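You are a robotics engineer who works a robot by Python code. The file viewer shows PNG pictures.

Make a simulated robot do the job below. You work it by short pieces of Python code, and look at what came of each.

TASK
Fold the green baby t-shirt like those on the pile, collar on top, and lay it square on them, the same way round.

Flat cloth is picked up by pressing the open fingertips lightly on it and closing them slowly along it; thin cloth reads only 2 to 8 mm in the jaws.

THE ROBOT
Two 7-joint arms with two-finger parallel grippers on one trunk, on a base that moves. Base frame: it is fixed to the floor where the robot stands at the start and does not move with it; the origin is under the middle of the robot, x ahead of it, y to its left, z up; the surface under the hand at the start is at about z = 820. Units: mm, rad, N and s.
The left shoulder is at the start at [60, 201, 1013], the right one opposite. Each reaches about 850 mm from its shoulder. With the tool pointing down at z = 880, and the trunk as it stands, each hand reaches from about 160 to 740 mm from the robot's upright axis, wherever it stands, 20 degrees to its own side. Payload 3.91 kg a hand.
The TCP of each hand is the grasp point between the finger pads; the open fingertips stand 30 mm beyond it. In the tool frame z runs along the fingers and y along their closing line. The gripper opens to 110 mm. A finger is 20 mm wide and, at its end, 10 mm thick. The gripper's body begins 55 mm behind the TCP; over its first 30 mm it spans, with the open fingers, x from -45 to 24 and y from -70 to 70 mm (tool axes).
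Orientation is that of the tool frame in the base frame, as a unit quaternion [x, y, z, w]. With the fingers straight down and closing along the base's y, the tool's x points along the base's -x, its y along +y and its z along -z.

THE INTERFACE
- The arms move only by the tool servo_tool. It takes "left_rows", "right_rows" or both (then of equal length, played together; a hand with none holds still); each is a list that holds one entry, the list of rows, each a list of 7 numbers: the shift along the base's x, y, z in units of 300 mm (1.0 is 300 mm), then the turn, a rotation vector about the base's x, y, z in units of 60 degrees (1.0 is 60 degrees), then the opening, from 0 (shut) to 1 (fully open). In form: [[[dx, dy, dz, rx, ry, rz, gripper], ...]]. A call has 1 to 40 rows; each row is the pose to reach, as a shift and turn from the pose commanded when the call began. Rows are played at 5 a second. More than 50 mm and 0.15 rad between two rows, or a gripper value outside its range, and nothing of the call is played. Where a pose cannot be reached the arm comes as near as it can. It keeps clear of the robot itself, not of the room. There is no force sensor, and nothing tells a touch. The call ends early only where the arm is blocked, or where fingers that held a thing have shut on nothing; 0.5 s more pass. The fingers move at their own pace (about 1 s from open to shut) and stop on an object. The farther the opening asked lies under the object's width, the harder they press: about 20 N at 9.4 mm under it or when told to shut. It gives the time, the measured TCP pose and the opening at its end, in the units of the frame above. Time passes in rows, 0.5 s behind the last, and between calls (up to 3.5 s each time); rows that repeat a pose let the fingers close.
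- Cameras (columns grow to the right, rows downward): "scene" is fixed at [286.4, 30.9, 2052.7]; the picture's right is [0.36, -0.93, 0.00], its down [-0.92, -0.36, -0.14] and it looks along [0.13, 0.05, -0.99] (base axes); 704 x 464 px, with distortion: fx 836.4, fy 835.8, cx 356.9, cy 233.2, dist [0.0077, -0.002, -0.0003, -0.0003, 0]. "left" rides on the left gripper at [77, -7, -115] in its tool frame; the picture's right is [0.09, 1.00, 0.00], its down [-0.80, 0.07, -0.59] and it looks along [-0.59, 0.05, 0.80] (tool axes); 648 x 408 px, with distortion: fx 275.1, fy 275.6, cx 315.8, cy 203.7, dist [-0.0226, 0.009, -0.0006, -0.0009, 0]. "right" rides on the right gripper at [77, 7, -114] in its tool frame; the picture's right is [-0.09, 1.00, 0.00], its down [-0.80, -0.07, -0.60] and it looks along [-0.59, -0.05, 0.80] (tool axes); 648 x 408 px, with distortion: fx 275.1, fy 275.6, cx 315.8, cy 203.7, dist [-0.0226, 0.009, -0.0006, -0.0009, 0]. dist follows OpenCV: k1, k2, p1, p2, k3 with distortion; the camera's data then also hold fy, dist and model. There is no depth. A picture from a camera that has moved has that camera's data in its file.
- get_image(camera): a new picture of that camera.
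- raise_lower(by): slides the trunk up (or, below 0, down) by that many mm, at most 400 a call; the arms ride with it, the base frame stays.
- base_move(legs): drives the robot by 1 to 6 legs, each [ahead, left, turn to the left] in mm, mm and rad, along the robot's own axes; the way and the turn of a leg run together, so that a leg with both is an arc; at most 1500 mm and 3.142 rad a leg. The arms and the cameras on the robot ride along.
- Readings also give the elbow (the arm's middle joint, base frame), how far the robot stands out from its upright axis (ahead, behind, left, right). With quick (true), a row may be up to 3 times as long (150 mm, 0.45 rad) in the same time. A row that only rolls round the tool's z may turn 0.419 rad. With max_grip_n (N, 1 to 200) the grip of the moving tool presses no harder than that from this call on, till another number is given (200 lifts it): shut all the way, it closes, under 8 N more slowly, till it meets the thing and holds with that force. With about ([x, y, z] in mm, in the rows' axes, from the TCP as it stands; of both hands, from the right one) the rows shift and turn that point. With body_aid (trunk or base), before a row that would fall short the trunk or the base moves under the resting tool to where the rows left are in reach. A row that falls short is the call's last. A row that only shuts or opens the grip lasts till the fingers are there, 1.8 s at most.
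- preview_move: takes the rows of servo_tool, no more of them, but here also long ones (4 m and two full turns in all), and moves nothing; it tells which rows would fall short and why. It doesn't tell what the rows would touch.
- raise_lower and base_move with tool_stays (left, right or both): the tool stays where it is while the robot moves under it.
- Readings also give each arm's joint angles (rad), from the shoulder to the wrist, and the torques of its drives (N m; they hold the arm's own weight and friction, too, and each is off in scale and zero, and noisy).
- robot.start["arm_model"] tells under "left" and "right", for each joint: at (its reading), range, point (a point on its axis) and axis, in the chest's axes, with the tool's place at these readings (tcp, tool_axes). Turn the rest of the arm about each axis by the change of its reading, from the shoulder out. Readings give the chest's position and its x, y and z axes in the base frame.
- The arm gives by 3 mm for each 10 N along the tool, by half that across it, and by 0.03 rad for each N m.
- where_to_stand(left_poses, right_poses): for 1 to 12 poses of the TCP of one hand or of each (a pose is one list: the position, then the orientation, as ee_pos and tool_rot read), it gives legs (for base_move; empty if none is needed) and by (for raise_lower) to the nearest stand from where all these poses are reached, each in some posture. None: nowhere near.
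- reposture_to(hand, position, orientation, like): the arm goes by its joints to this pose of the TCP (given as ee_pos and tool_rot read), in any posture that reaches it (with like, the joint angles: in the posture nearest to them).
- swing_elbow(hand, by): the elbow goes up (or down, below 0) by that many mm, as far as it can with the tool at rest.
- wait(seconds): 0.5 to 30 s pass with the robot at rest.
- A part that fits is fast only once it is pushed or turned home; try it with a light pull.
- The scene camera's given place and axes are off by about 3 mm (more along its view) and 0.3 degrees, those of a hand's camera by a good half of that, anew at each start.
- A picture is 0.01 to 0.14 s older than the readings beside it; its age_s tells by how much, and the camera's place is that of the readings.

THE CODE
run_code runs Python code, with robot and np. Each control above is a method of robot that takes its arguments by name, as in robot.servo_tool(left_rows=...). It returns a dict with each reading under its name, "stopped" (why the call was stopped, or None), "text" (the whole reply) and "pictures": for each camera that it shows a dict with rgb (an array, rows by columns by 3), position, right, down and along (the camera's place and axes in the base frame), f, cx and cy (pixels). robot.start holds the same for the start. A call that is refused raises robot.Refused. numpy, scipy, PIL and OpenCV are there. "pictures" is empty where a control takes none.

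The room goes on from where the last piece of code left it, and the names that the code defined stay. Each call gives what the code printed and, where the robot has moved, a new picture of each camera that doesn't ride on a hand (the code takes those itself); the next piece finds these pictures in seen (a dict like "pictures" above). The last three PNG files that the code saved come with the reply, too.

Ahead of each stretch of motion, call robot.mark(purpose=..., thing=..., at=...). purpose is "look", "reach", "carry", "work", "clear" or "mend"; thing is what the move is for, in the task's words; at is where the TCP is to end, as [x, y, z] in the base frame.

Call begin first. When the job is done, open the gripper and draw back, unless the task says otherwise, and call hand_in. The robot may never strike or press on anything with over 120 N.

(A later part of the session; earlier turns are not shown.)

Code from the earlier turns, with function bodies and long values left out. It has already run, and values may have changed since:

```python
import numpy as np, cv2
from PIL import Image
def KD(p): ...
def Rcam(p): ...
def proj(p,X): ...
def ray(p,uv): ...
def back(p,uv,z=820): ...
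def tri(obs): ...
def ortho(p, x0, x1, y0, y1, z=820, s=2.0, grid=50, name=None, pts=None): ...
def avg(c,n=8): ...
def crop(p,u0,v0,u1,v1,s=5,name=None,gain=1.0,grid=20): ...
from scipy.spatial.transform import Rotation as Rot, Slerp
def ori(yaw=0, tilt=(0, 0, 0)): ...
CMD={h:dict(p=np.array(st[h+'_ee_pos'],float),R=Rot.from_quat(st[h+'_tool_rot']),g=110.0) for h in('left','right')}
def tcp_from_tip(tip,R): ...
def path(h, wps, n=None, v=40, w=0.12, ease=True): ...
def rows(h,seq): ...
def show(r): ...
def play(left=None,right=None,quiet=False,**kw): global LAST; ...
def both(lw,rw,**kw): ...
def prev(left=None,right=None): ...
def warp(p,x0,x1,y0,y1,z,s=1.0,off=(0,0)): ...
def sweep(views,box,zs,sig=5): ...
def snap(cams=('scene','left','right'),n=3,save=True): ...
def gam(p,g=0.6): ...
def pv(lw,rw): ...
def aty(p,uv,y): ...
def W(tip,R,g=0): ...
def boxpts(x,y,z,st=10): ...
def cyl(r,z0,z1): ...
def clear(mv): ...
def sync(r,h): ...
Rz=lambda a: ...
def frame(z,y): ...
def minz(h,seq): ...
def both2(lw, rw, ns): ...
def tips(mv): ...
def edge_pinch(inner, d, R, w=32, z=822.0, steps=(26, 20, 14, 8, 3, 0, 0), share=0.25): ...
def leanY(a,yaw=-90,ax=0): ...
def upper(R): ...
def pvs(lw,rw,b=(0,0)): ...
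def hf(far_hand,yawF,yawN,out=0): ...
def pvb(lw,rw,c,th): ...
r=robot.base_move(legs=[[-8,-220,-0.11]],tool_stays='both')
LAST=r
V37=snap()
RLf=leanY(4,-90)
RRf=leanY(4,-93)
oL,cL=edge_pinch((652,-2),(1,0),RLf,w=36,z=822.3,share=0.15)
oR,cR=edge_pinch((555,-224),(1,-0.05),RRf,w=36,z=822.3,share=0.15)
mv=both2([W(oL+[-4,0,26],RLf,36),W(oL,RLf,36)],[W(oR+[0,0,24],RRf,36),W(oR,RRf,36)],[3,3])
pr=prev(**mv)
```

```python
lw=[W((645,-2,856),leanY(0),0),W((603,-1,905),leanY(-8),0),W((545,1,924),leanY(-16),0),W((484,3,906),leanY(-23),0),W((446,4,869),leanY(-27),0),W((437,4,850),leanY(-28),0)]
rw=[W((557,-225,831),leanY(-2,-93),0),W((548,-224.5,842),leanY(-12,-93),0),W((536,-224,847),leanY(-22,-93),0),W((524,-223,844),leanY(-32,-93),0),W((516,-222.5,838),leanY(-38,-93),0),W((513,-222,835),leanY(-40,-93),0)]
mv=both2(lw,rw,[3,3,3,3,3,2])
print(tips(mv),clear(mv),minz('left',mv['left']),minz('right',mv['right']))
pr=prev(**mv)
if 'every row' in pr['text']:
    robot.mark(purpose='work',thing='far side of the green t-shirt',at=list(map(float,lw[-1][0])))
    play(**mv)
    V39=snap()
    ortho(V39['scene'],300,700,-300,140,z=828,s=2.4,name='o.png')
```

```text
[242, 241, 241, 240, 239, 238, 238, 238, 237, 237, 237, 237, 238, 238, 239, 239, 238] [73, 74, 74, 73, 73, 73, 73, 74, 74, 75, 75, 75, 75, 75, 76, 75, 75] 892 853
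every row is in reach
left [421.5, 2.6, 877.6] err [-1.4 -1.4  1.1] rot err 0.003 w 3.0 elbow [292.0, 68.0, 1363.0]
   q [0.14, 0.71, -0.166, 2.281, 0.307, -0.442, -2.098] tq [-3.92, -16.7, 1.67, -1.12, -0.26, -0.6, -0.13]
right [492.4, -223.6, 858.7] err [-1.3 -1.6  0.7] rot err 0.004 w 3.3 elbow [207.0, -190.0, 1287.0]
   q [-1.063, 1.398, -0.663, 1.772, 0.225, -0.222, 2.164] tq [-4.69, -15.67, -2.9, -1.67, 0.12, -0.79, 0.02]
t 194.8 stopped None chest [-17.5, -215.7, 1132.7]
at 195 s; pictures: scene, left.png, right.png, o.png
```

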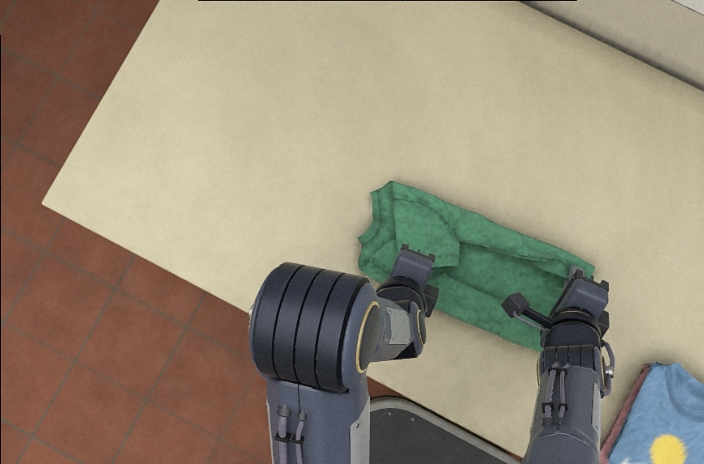

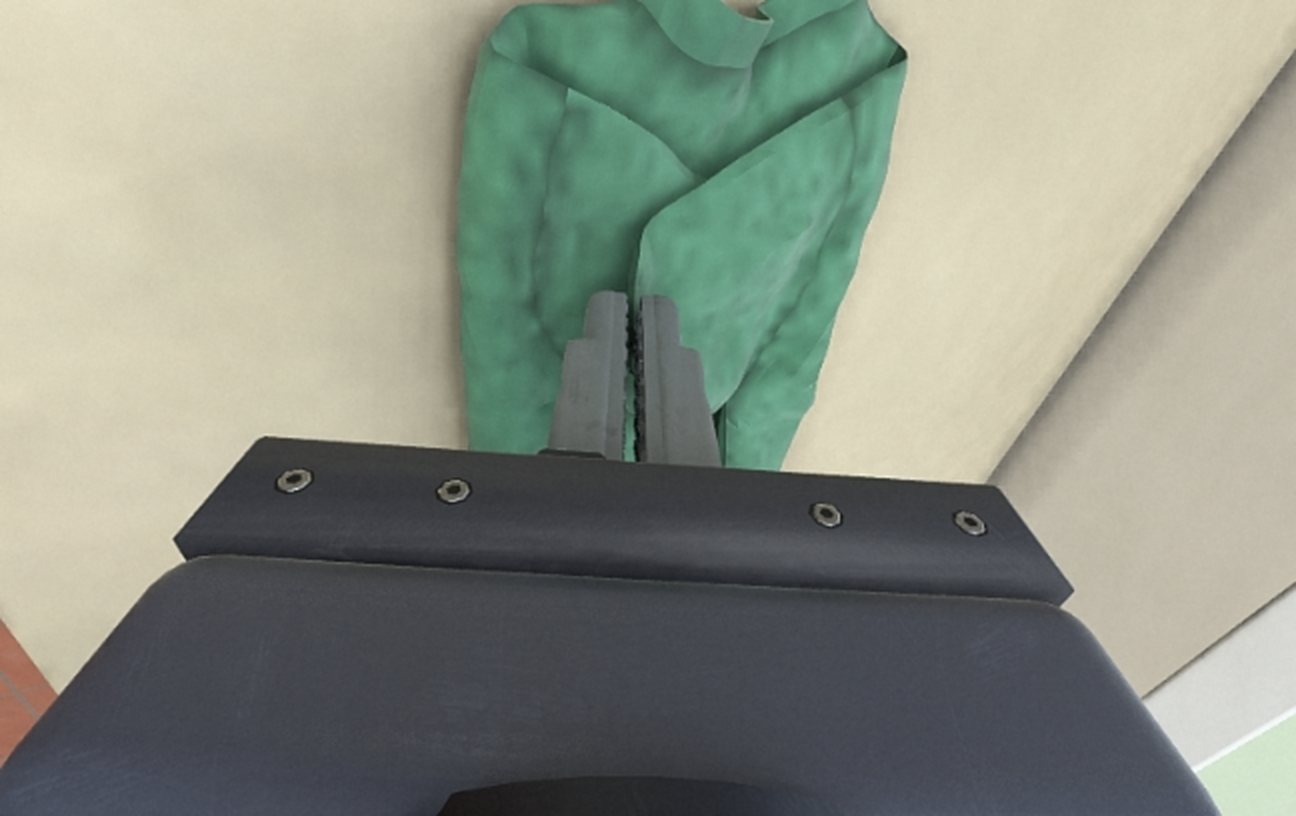

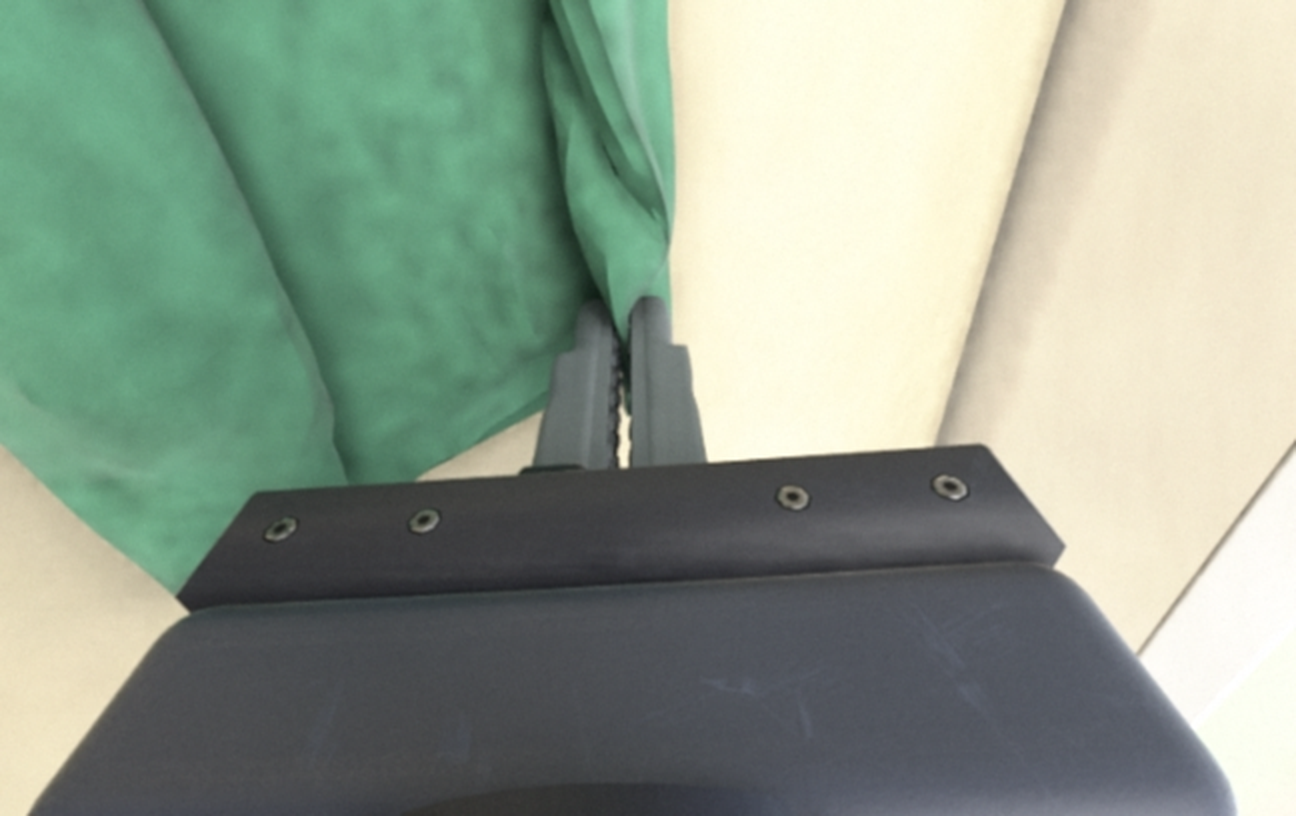

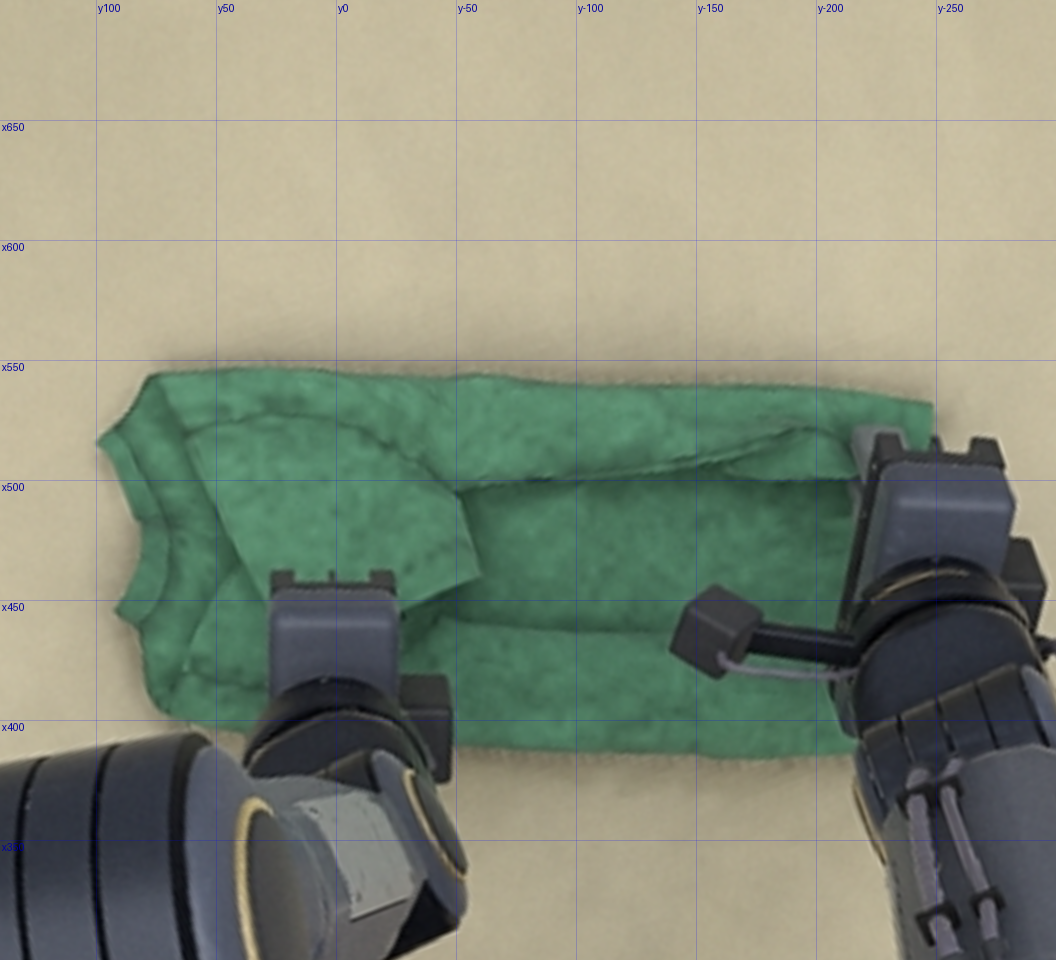

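```python
ortho(V39['scene'],230,480,-560,-300,z=860,s=4,grid=20,name='o1.png')
ortho(V39['left'],370,570,-40,120,z=827,s=5,grid=20,name='o2.png')
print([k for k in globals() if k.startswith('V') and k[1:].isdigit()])
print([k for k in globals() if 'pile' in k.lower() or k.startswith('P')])
```

```text
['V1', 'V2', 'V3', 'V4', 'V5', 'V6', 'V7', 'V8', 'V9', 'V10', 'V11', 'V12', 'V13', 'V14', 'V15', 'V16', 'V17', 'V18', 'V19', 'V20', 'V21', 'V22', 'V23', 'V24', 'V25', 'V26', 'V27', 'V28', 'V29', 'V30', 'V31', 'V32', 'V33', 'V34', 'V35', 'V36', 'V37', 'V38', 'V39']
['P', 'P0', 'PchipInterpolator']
at 195 s; pictures: o1.png, o2.png
```

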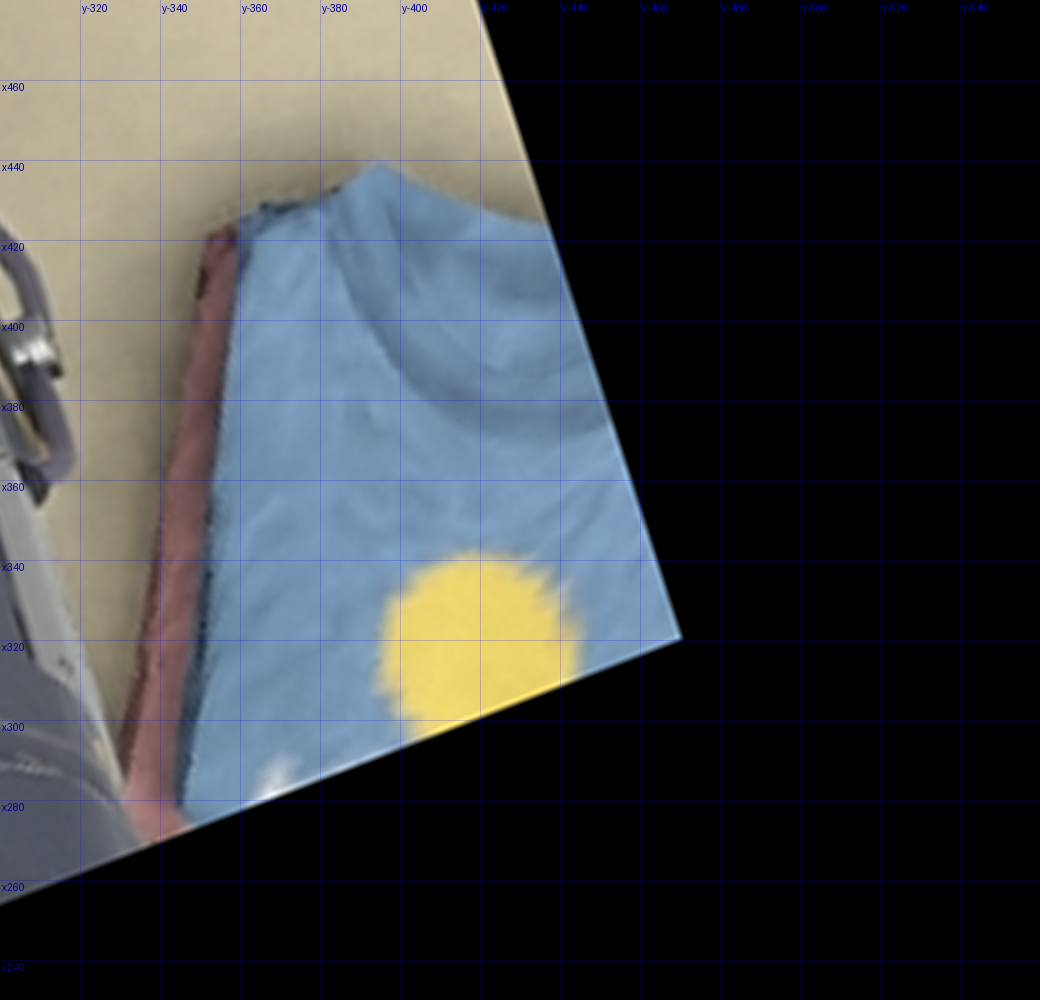

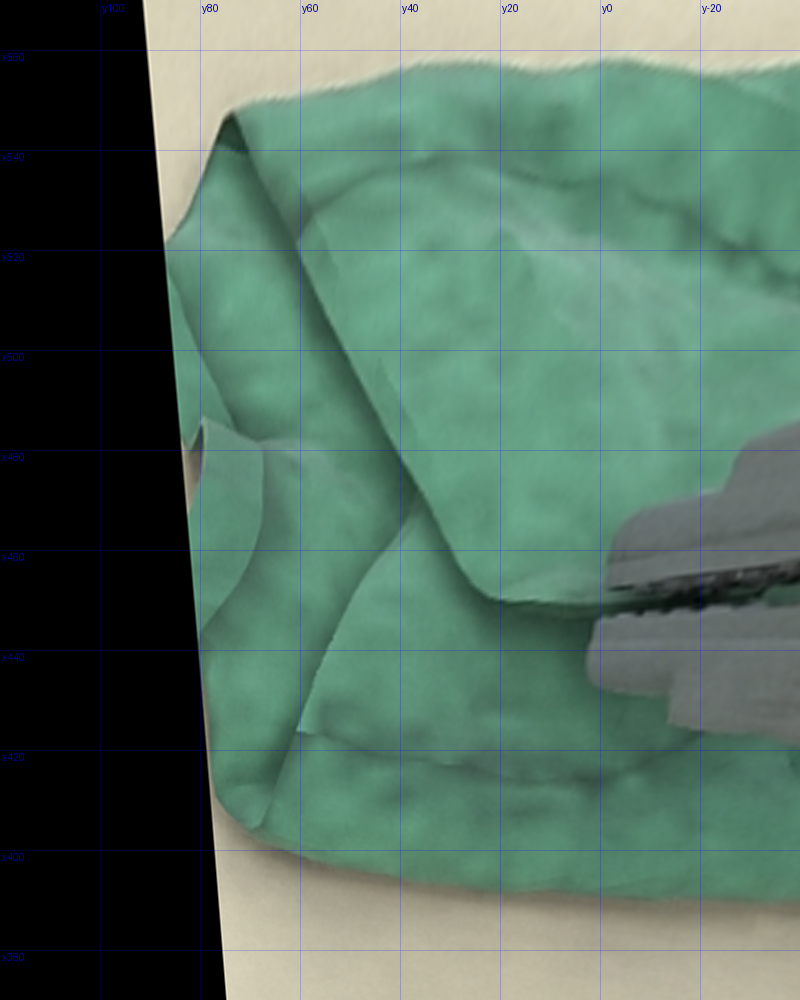

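```python
RL=leanY(-28); RR1=leanY(-42,-93)
tl=np.array([435,4,843.]); tr=np.array([509,-222,833.5]); g=16
tl2=tl+upper(RL)*(g/2-1); tr2=tr+upper(RR1)*(g/2-1)
zl=RL.apply([0,0,1]); zr=RR1.apply([0,0,1])
# half fold grips; fingers lean toward -y at first so that the outer (+y) finger is the lower one
RF=ori(-180,(-6,0,0)); RN=ori(0,(-6,0,0))
print(RF.apply([0,0,1]),upper(RF))
oF,cF=edge_pinch((532,54),(0,1),RF,w=44,z=824.8,steps=(36,29,22,15,9,3,0,0),share=0.15)
oN,cN=edge_pinch((415,48),(0,1),RN,w=44,z=824.8,steps=(36,29,22,15,9,3,0,0),share=0.15)
print(oF,oN)
rel=both2([W(tl,RL,0),W(tl2,RL,g),W(tl2,RL,g)],[W(tr,RR1,0),W(tr2,RR1,g),W(tr2,RR1,g)],[2,3,2])
goL=[W(tl2-zl*30,RL,g),W((470,45,893),ori(-125,(-2,-15,0)),30),W((525,72,885),ori(-165,(-5,-3,0)),44),W(oF+[0,0,45],RF,44)]
goR=[W(tr2-zr*30,RR1,g),W((450,-150,895),ori(-62,(-2,-22,0)),30),W((418,-20,890),ori(-18,(-5,-5,0)),44),W(oN+[0,0,45],RN,44)]
go=both2(goL,goR,[3,6,7,5])
seq={h:rel[h]+go[h] for h in rel}
print(clear(seq))
pr=prev(**seq)
F=[(oF,-6),((532,40,885),0),((530,-70,960),15),((526,-170,920),30),((523,-222,850),38)]
N=[(oN,-6),((414,34,885),0),((411,-72,960),15),((408,-170,920),30),((405,-218,850),38)]
pv(goL+[W(p,ori(-180,(a,0,0)),0) for p,a in F],goR+[W(p,ori(0,(a,0,0)),0) for p,a in N])
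```

```text
[ 0.         -0.10452846 -0.9945219 ] [ 0.         -0.9945219   0.10452846]
[532.          75.8794817  822.50037381] [415.          69.8794817  822.50037381]
[75, 75, 75, 75, 75, 75, 75, 75, 75, 75, 71, 66, 62, 60, 57, 57, 52, 45, 40, 30, 15, 11, 10, 10, 11, 7, 7, 6]
every row is in reach
left hand would fall short: row 5 (row 5: the arm would meet the other arm; short by 11.0 mm and 0.0 rad; another posture of the arm reaches the last pose; with body_aid the robot looks for a place from which the rows are in reach)
right hand would fall short: row 5 (row 5: joint 4 at its end (1 is at the shoulder); short by 23.0 mm and 0.0 rad; another posture of the arm reaches the last pose; with body_aid the robot looks for a place from which the rows are in reach)
at 195 s; pictures: scene
```

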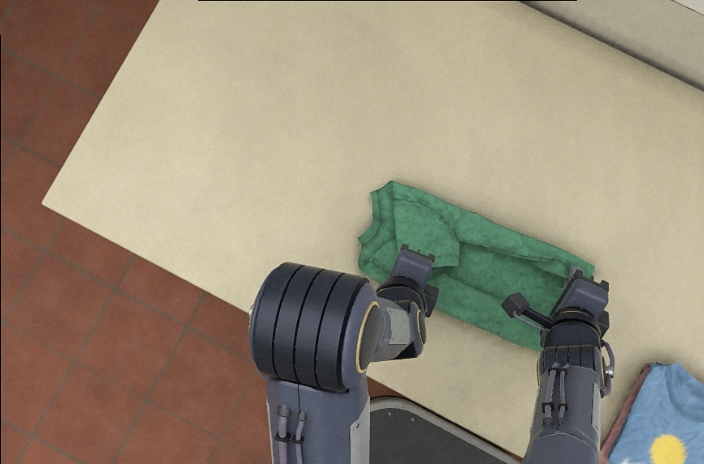

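```python
def halfplan(aF,aN,yF=-180,yN=0,tF=-6,tN=-5):
    RF=ori(yF,(tF,aF,0)); RN=ori(yN,(tN,aN,0))
    oF,cF=edge_pinch((532,54),(0,1),RF,w=44,z=824.8+0.17*abs(aF),steps=(36,29,22,15,9,3,0,0),share=0.15)
    oN,cN=edge_pinch((415,48),(0,1),RN,w=42,z=824.3+0.17*abs(aN),steps=(35,28,21,15,9,3,0,0),share=0.15)
    goL=[W(tl2-zl*30,RL,g),W((470,45,893),ori(-125,(-2,-13,0)),30),W((527,72,885),ori(yF+15,(-5,aF-3,0)),44),W(oF+[0,0,40],RF,44)]
    goR=[W(tr2-zr*30,RR1,g),W((450,-150,895),ori(-62,(-2,-26,0)),30),W((416,-20,890),ori(yN-18,(-4,aN-3,0)),42),W(oN+[0,0,40],RN,42)]
    F=[((532,40,885),0),((530,-70,960),15),((526,-170,920),30),((523,-222,850),38)]
    N=[((414,34,885),0),((411,-72,960),15),((408,-170,920),30),((405,-218,850),38)]
    lw=goL+[W(oF,RF,44)]+[W(p,Rot.from_euler('x',a-tF,degrees=True)*RF,0) for p,a in F]
    rw=goR+[W(oN,RN,42)]+[W(p,Rot.from_euler('x',a-tN,degrees=True)*RN,0) for p,a in N]
    return lw,rw,(RF,oF,cF,RN,oN,cN,goL,goR)
for aF,aN,yF,yN in ((3,-10,-180,0),(0,-12,-180,0),(3,-10,-185,8)):
    lw,rw,_=halfplan(aF,aN,yF,yN)
    print(aF,aN,yF,yN,clear(dict(left=lw,right=rw))); pv(lw,rw)
```

```text
3 -10 -180 0 [75, 67, 30, 40, 40, 41, 42, 41, 41]
every row is in reach
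0 -12 -180 0 [75, 67, 29, 37, 37, 38, 39, 37, 38]
every row is in reach
3 -10 -185 8 [75, 67, 34, 37, 37, 34, 35, 34, 34]
every row is in reach
at 195 s; pictures: scene
```

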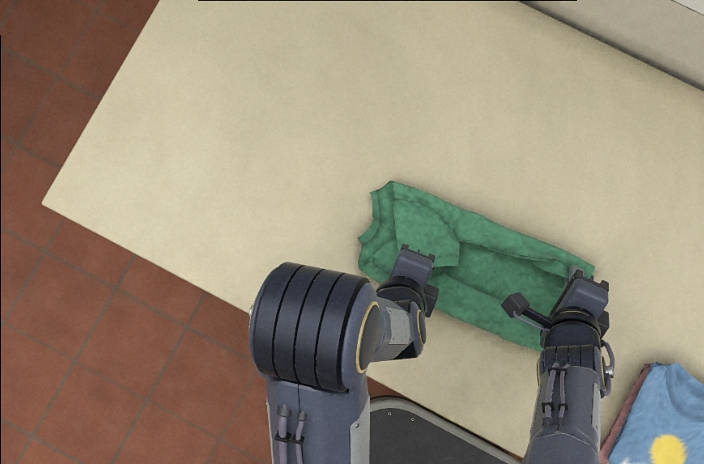

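```python
lw,rw,(RF,oF,cF,RN,oN,cN,goL,goR)=halfplan(3,-10,-180,0)
pr=prev(**rel)
if 'every row' in pr['text']:
    robot.mark(purpose='work',thing='far side of the green t-shirt',at=list(map(float,tcp_from_tip(tl,RL))))
    play(**rel)
    go=both2(goL,goR,[3,6,7,5]); print(clear(go))
    pr=prev(**go)
    if 'every row' in pr['text']:
        robot.mark(purpose='reach',thing='shoulder corners of the green t-shirt',at=list(map(float,goL[-1][0])))
        play(**go)
V40=snap()
ortho(V40['scene'],300,700,-300,140,z=828,s=2.4,name='o.png')
```

```text
every row is in reach
left [426.0, 2.6, 872.9] err [-1.1 -1.4  0.1] rot err 0.003 w 15.9 elbow [297.0, 68.0, 1358.0]
   q [0.145, 0.73, -0.164, 2.264, 0.297, -0.447, -2.091] tq [-3.64, -17.28, 1.89, -1.35, -0.45, -0.57, -0.16]
right [493.6, -223.6, 861.0] err [-0.5 -1.2  0.5] rot err 0.005 w 16.3 elbow [202.0, -184.0, 1283.0]
   q [-1.084, 1.415, -0.679, 1.782, 0.25, -0.255, 2.166] tq [-4.26, -16.05, -3.21, -1.88, 0.13, -0.72, -0.01]
t 196.4 stopped None chest [-17.5, -215.7, 1132.6]
[75, 75, 75, 71, 66, 63, 63, 65, 67, 57, 55, 51, 42, 34, 31, 30, 30, 31, 35, 40, 40]
every row is in reach
left [532.6, 77.8, 893.3] err [-0.9 -1.2  0.5] rot err 0.003 w 44.0 elbow [303.0, 150.0, 1295.0]
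   q [0.539, 0.862, 0.288, 1.415, -0.592, 0.923, -3.005] tq [-5.3, -25.89, 2.95, -3.59, 0.04, -0.13, -0.1]
right [409.2, 69.8, 893.7] err [-0.8 -1.7  0.1] rot err 0.002 w 40.3 elbow [209.0, -156.0, 1209.0]
   q [-1.073, 1.651, -0.119, 0.599, -0.264, 1.18, 1.061] tq [-4.05, -22.46, -0.13, -5.37, -0.24, -0.11, -0.01]
t 201.1 stopped None chest [-17.2, -214.9, 1132.9]
at 201 s; pictures: scene, left.png, right.png, o.png
```

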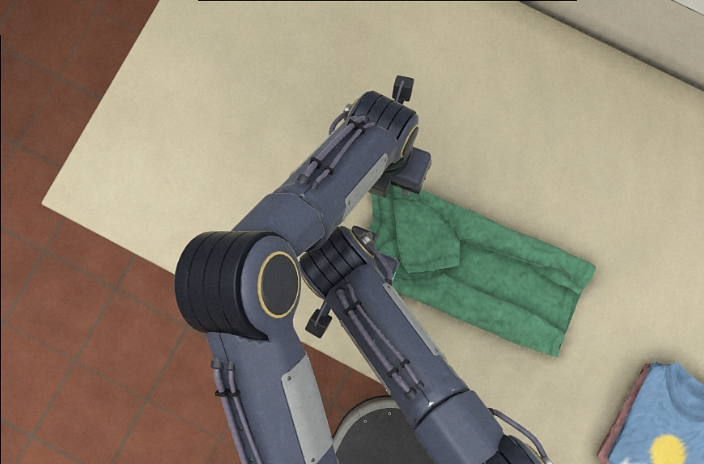

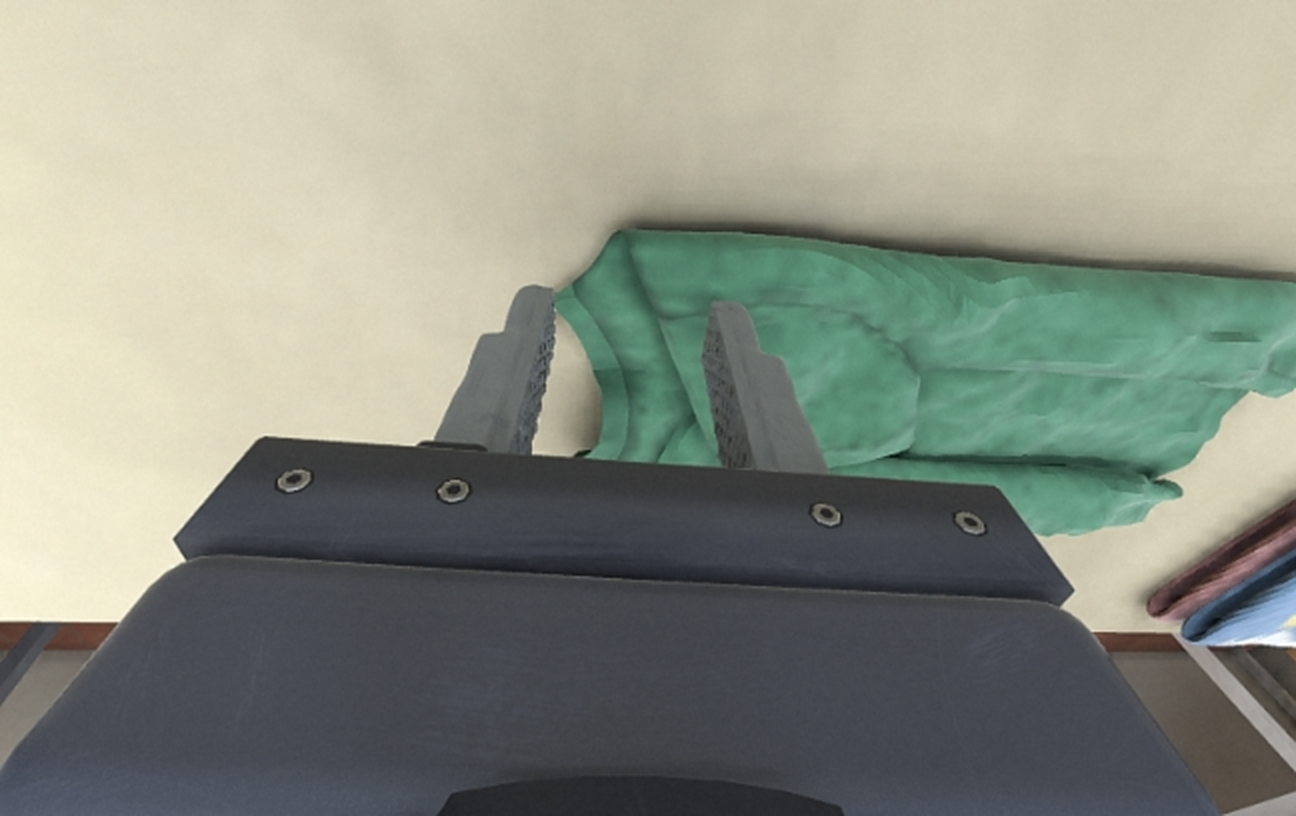

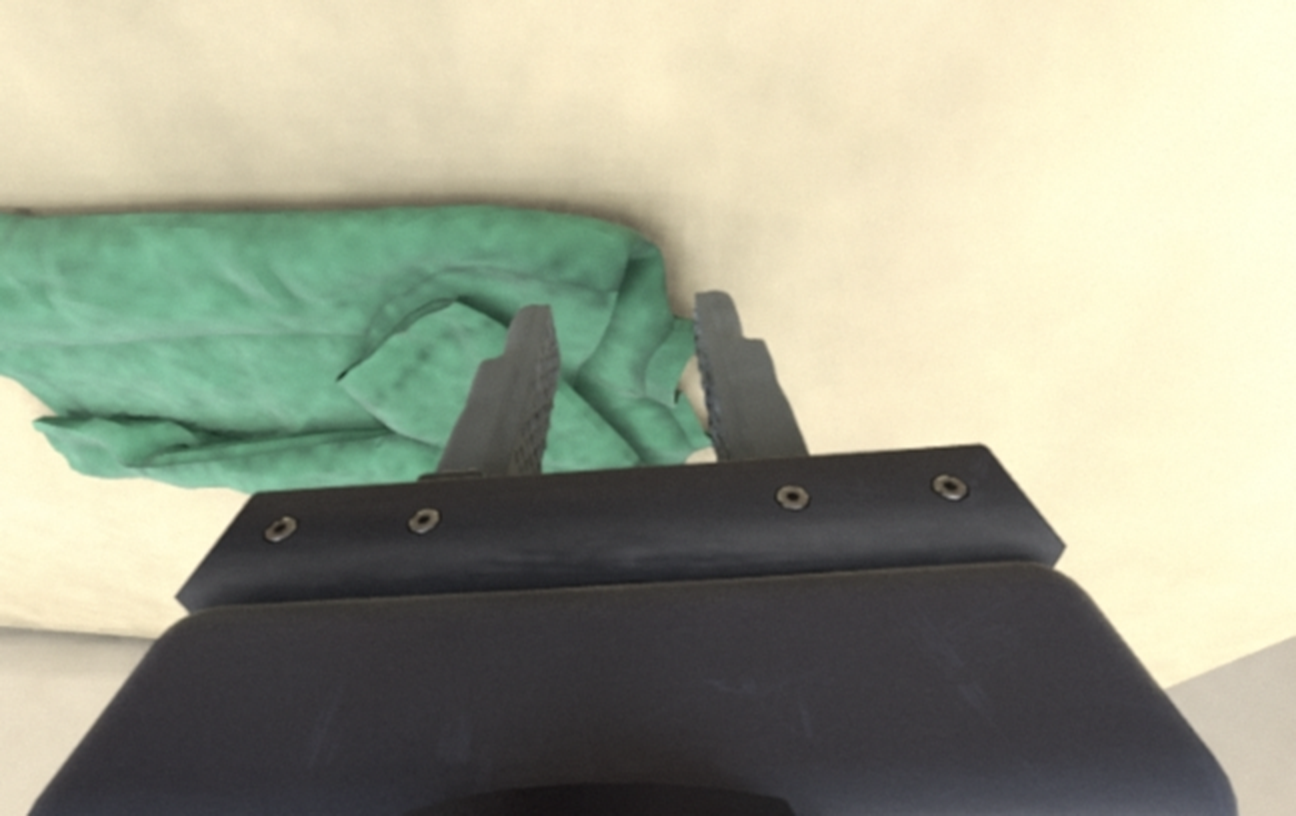

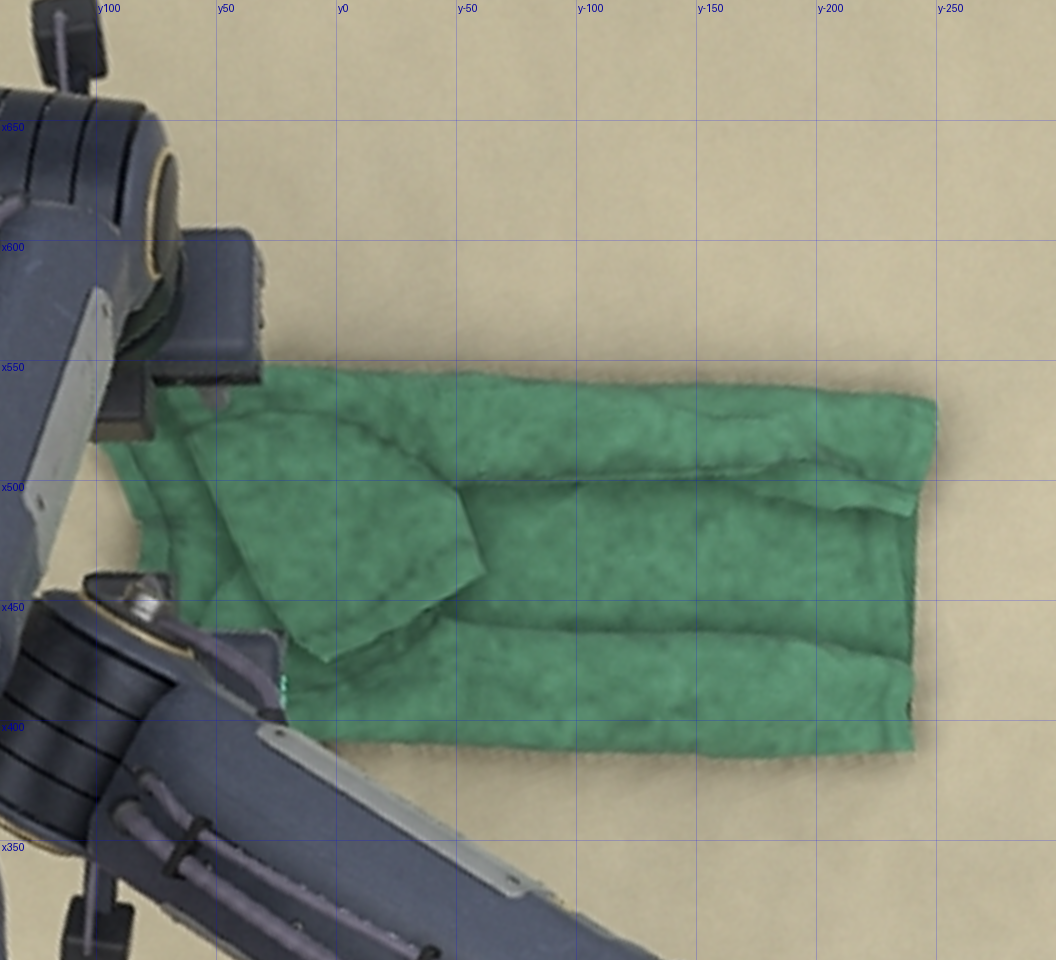

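```python
def fingers(o,R,w):
    y=R.apply([0,1,0]);x=R.apply([1,0,0])
    return [o+s*y*(w/2+t)+x*u for s in(-1,1) for t in(0,10) for u in(-10,10)]
a=ortho(V40['left'],470,580,0,120,z=827,s=6,grid=10,pts=fingers(oF,RF,44))
b=ortho(V40['right'],370,480,0,120,z=827,s=6,grid=10,pts=fingers(oN,RN,42))
im=Image.new('RGB',(a.width,a.height*2)); im.paste(a,(0,0)); im.paste(b,(0,a.height)); im.save('o1.png')
```

```text
at 201 s; pictures: o1.png
```

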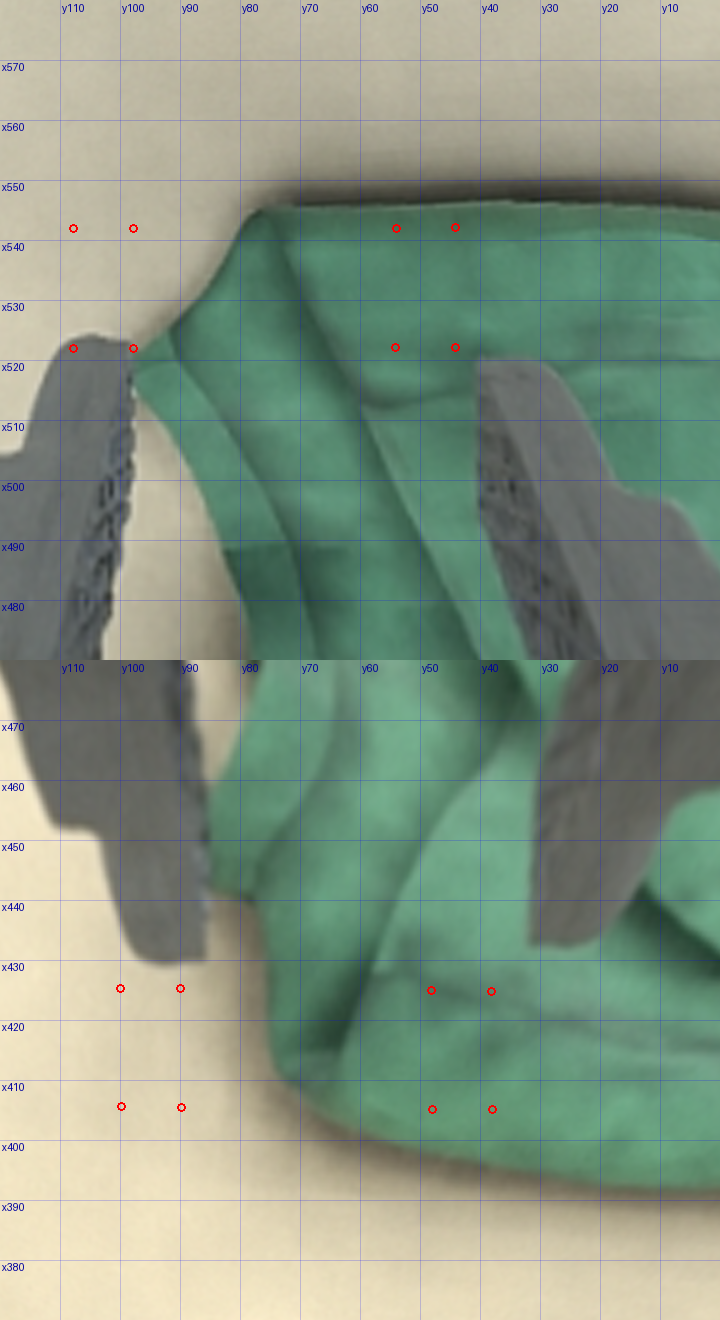

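```python
oF,cF=edge_pinch((533,53),(0,1),RF,w=44,z=825.0,steps=(37,30,23,16,10,4,0,0),share=0.15)
oN,cN=edge_pinch((415,45),(0,1),RN,w=42,z=825.6,steps=(35,28,22,16,10,4,0,0),share=0.15)
# let the tips sink to the table as the jaws close
def sink(c,dz):
    n=len(c); return [(p-np.array([0,0,dz*min(1,(i+1)/(n-2))]),R,g) for i,(p,R,g) in enumerate(c)]
cF=sink(cF,1.5); cN=sink(cN,1.0)
mv=both2([W(oF,RF,44)],[W(oN,RN,42)],[4])
mv['left']+=cF; mv['right']+=cN
def lowz(p,R,g):
    return min((p+R.apply([u,s*(g/2+t),30]))[2] for s in(-1,1) for t in(0,10) for u in(-10,10))
print([round(lowz(*w),1) for w in mv['left']]); print([round(lowz(*w),1) for w in mv['right']])
pr=prev(**mv)
```

```text
[np.float64(849.1), np.float64(839.0), np.float64(828.9), np.float64(818.8), np.float64(819.3), np.float64(819.8), np.float64(820.3), np.float64(820.8), np.float64(821.1), np.float64(821.5), np.float64(821.9), np.float64(821.9)]
[np.float64(849.7), np.float64(839.6), np.float64(829.5), np.float64(819.4), np.float64(819.8), np.float64(820.2), np.float64(820.6), np.float64(820.9), np.float64(821.3), np.float64(821.7), np.float64(822.0), np.float64(822.0)]
every row is in reach
at 201 s; pictures: scene
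```

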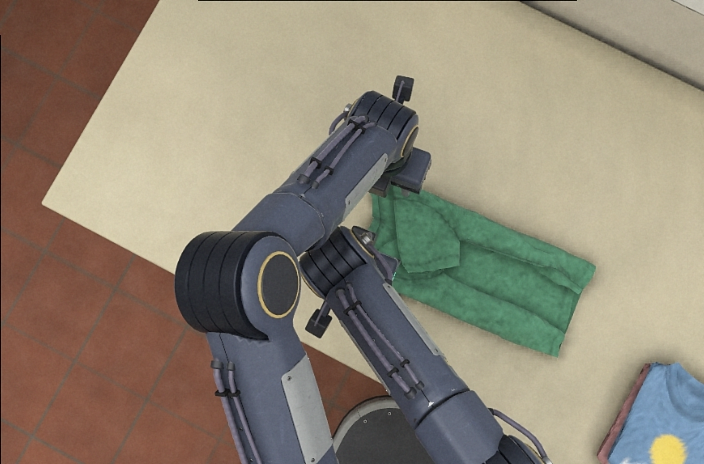

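```python
mv['right']=mv['right'][:4]+sink(mv['right'][4:],1.0)
robot.mark(purpose='reach',thing='shoulder corners of the green t-shirt',at=list(map(float,cF[-1][0])))
play(**mv)
V41=snap()
for h in CMD: print(h,CMD[h]['p']+CMD[h]['R'].apply([0,0,30]))
```

```text
left [533.7, 61.3, 854.5] err [-0.9 -1.4  1.2] rot err 0.001 w 5.5 elbow [316.0, 161.0, 1259.0]
   q [0.59, 0.967, 0.382, 1.405, -0.733, 0.895, -2.899] tq [-5.42, -24.07, 3.68, -3.27, 0.02, -0.16, -0.11]
right [408.9, 53.2, 854.3] err [-0.9 -0.7  1.3] rot err 0.005 w 5.9 elbow [215.0, -158.0, 1201.0]
   q [-1.054, 1.67, -0.127, 0.688, -0.272, 1.073, 1.066] tq [-3.4, -20.09, -0.34, -4.22, -0.16, 0.13, -0.01]
t 203.8 stopped None chest [-17.4, -214.8, 1132.2]
left [533.   59.6 823.5]
right [415.   51.3 823.6]
at 204 s; pictures: scene, left.png, right.png
```

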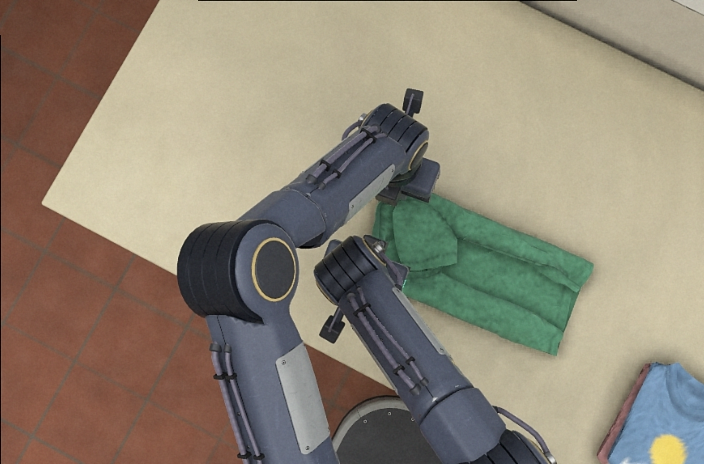

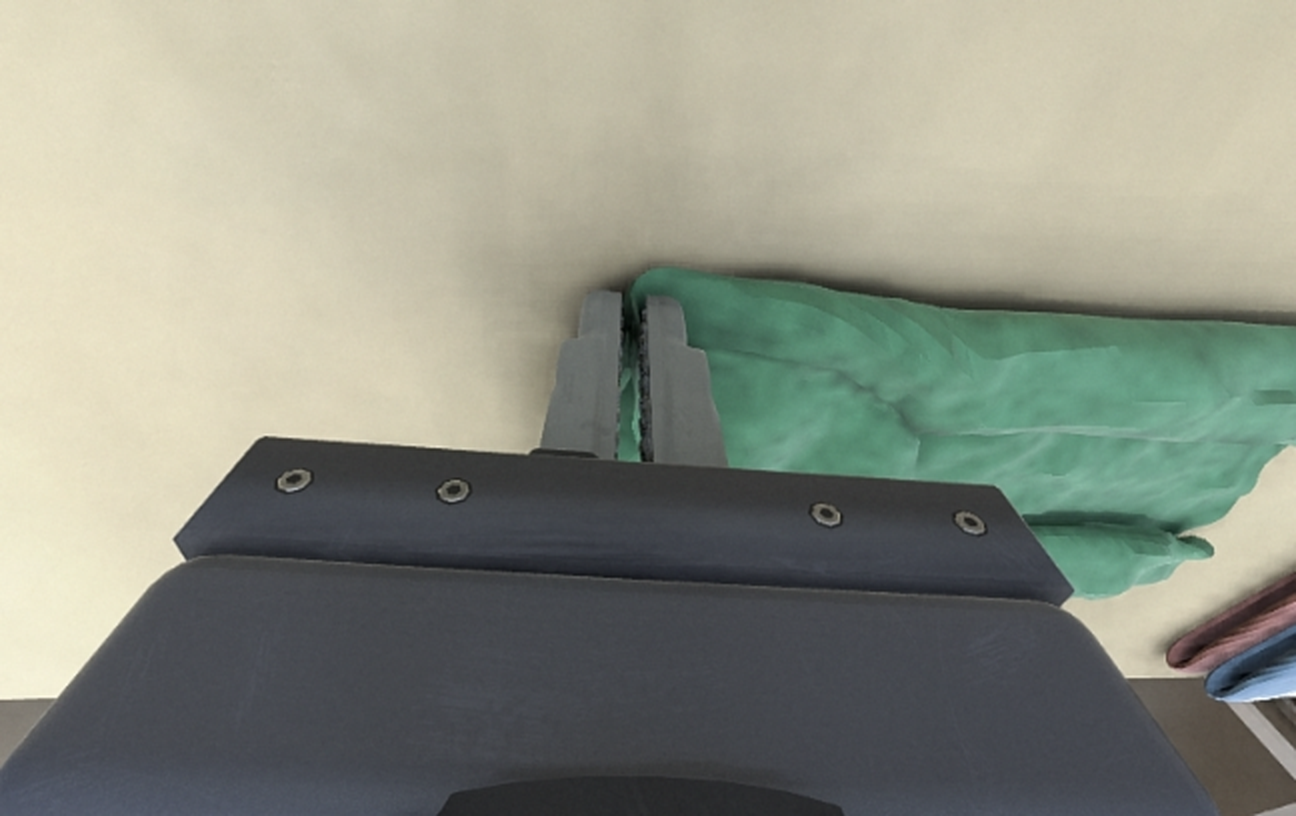

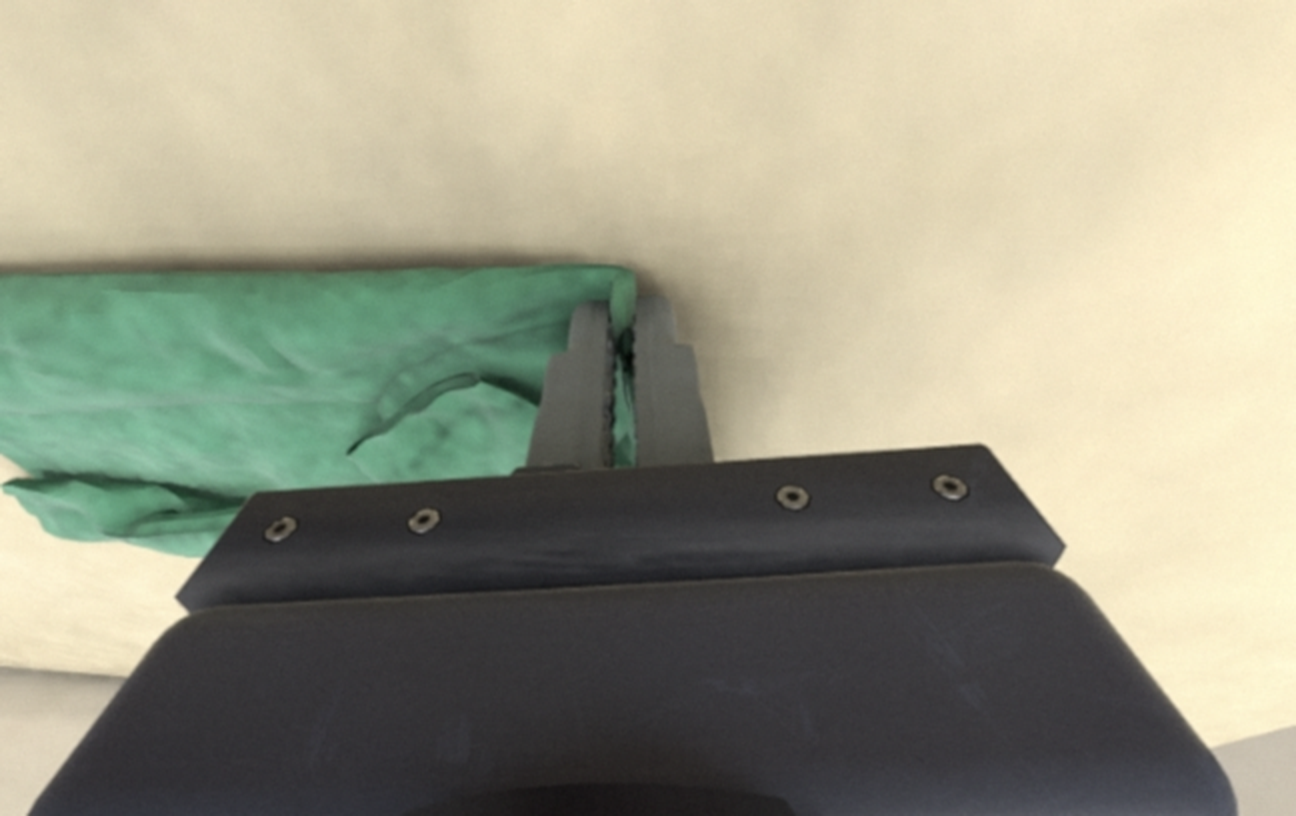

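```python
V42=snap(save=False)
ortho(V42['scene'],340,600,-290,120,z=828,s=3,grid=20,name='o.png')
for h in CMD: print(h,CMD[h]['p']+CMD[h]['R'].apply([0,0,30]),CMD[h]['g'])
print(LAST['text'])
```

```text
left [533.   59.6 823.5] 0
right [415.   51.3 823.6] 0
time: 203.8
left_ee_pos: [533.7, 61.3, 854.5]
left_tool_rot: [0.998, 0.0, -0.026, 0.053]
left_gripper_width: 5.5
left_joint angles: [0.59, 0.967, 0.382, 1.405, -0.733, 0.895, -2.899]
left_joint torques: [-5.42, -24.07, 3.68, -3.27, 0.02, -0.16, -0.11]
left_elbow: [316.0, 161.0, 1259.0]
right_ee_pos: [408.9, 53.2, 854.3]
right_tool_rot: [-0.002, 0.995, -0.045, 0.086]
right_gripper_width: 5.9
right_joint angles: [-1.054, 1.67, -0.127, 0.688, -0.272, 1.073, 1.066]
right_joint torques: [-3.4, -20.09, -0.34, -4.22, -0.16, 0.13, -0.01]
right_elbow: [215.0, -158.0, 1201.0]
left joints allow a turn about the tool's z of: [0.175, -5.411]
right joints allow a turn about the tool's z of: [2.094, -4.189]
trunk travel left (down, up): [-577.0, 13.0]
robot x, y, heading: [-17.6, -215.0, -0.115]
stands out: [630.0, 290.0, 490.0, 290.0]
chest position: [-17.4, -214.8, 1132.2]
chest axes: [[0.9937, -0.1117, -0.0019], [0.1116, 0.9937, -0.002], [0.0021, 0.0018, 1.0]]
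at 204 s; pictures: o.png
```

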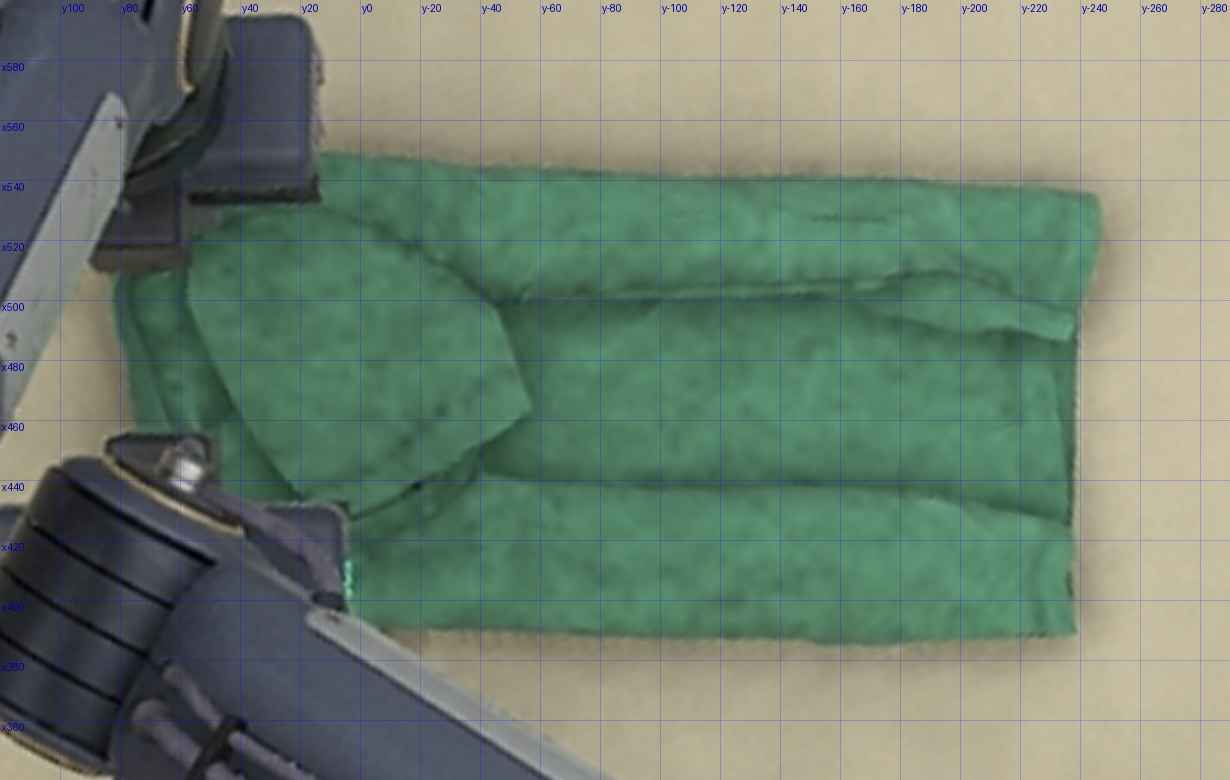

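```python
tF0=CMD['left']['p']+RF.apply([0,0,30]); tN0=CMD['right']['p']+RN.apply([0,0,30])
tF1=np.array([522.5,-213,848]); tN1=np.array([404.5,-205,848])
def arc(ym,z,a):
    u=(55.5-ym)/(55.5+209)
    f=tF0+(tF1-tF0)*u; n=tN0+(tN1-tN0)*u; f[2]=z; n[2]=z
    return W(f,Rot.from_euler('x',a+6,degrees=True)*RF,0),W(n,Rot.from_euler('x',a+5,degrees=True)*RN,0)
A=[arc(47,858,-3),arc(8,912,4),arc(-60,944,14),arc(-130,932,24),arc(-180,895,32)]
mv=both2([a[0] for a in A],[a[1] for a in A],[3,4,4,4,4])
print(tips(mv),clear(mv))
pr=prev(**mv)
if 'every row' in pr['text']:
    robot.mark(purpose='work',thing='collar end of the green t-shirt',at=list(map(float,A[-1][0][0])))
    play(**mv)
    V43=snap()
    ortho(V43['scene'],340,600,-290,120,z=835,s=3,grid=20,name='o.png')
```

```text
[118, 118, 118, 118, 118, 118, 118, 118, 118, 118, 118, 118, 118, 118, 118, 118, 118, 118, 118] [41, 42, 42, 42, 42, 41, 41, 41, 41, 41, 41, 41, 41, 41, 41, 41, 41, 41, 41]
every row is in reach
left [524.7, -200.5, 921.5] err [-0.5 -1.5  1.1] rot err 0.003 w 3.3 elbow [362.0, -107.0, 1264.0]
   q [-0.291, 1.25, 0.188, 1.121, -0.92, 1.482, -2.152] tq [-5.53, -27.75, 2.32, -4.64, -0.73, 0.55, -0.2]
right [399.4, -194.9, 920.9] err [-1.  -2.4  0.8] rot err 0.004 w 3.7 elbow [279.0, -473.0, 1341.0]
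   q [-0.195, 0.929, 0.246, 1.943, -0.269, 0.106, 0.518] tq [-5.28, -13.99, 3.57, -2.09, 0.04, -0.47, 0.0]
t 208.7 stopped None chest [-16.9, -217.3, 1132.2]
at 209 s; pictures: scene, left.png, right.png, o.png
```

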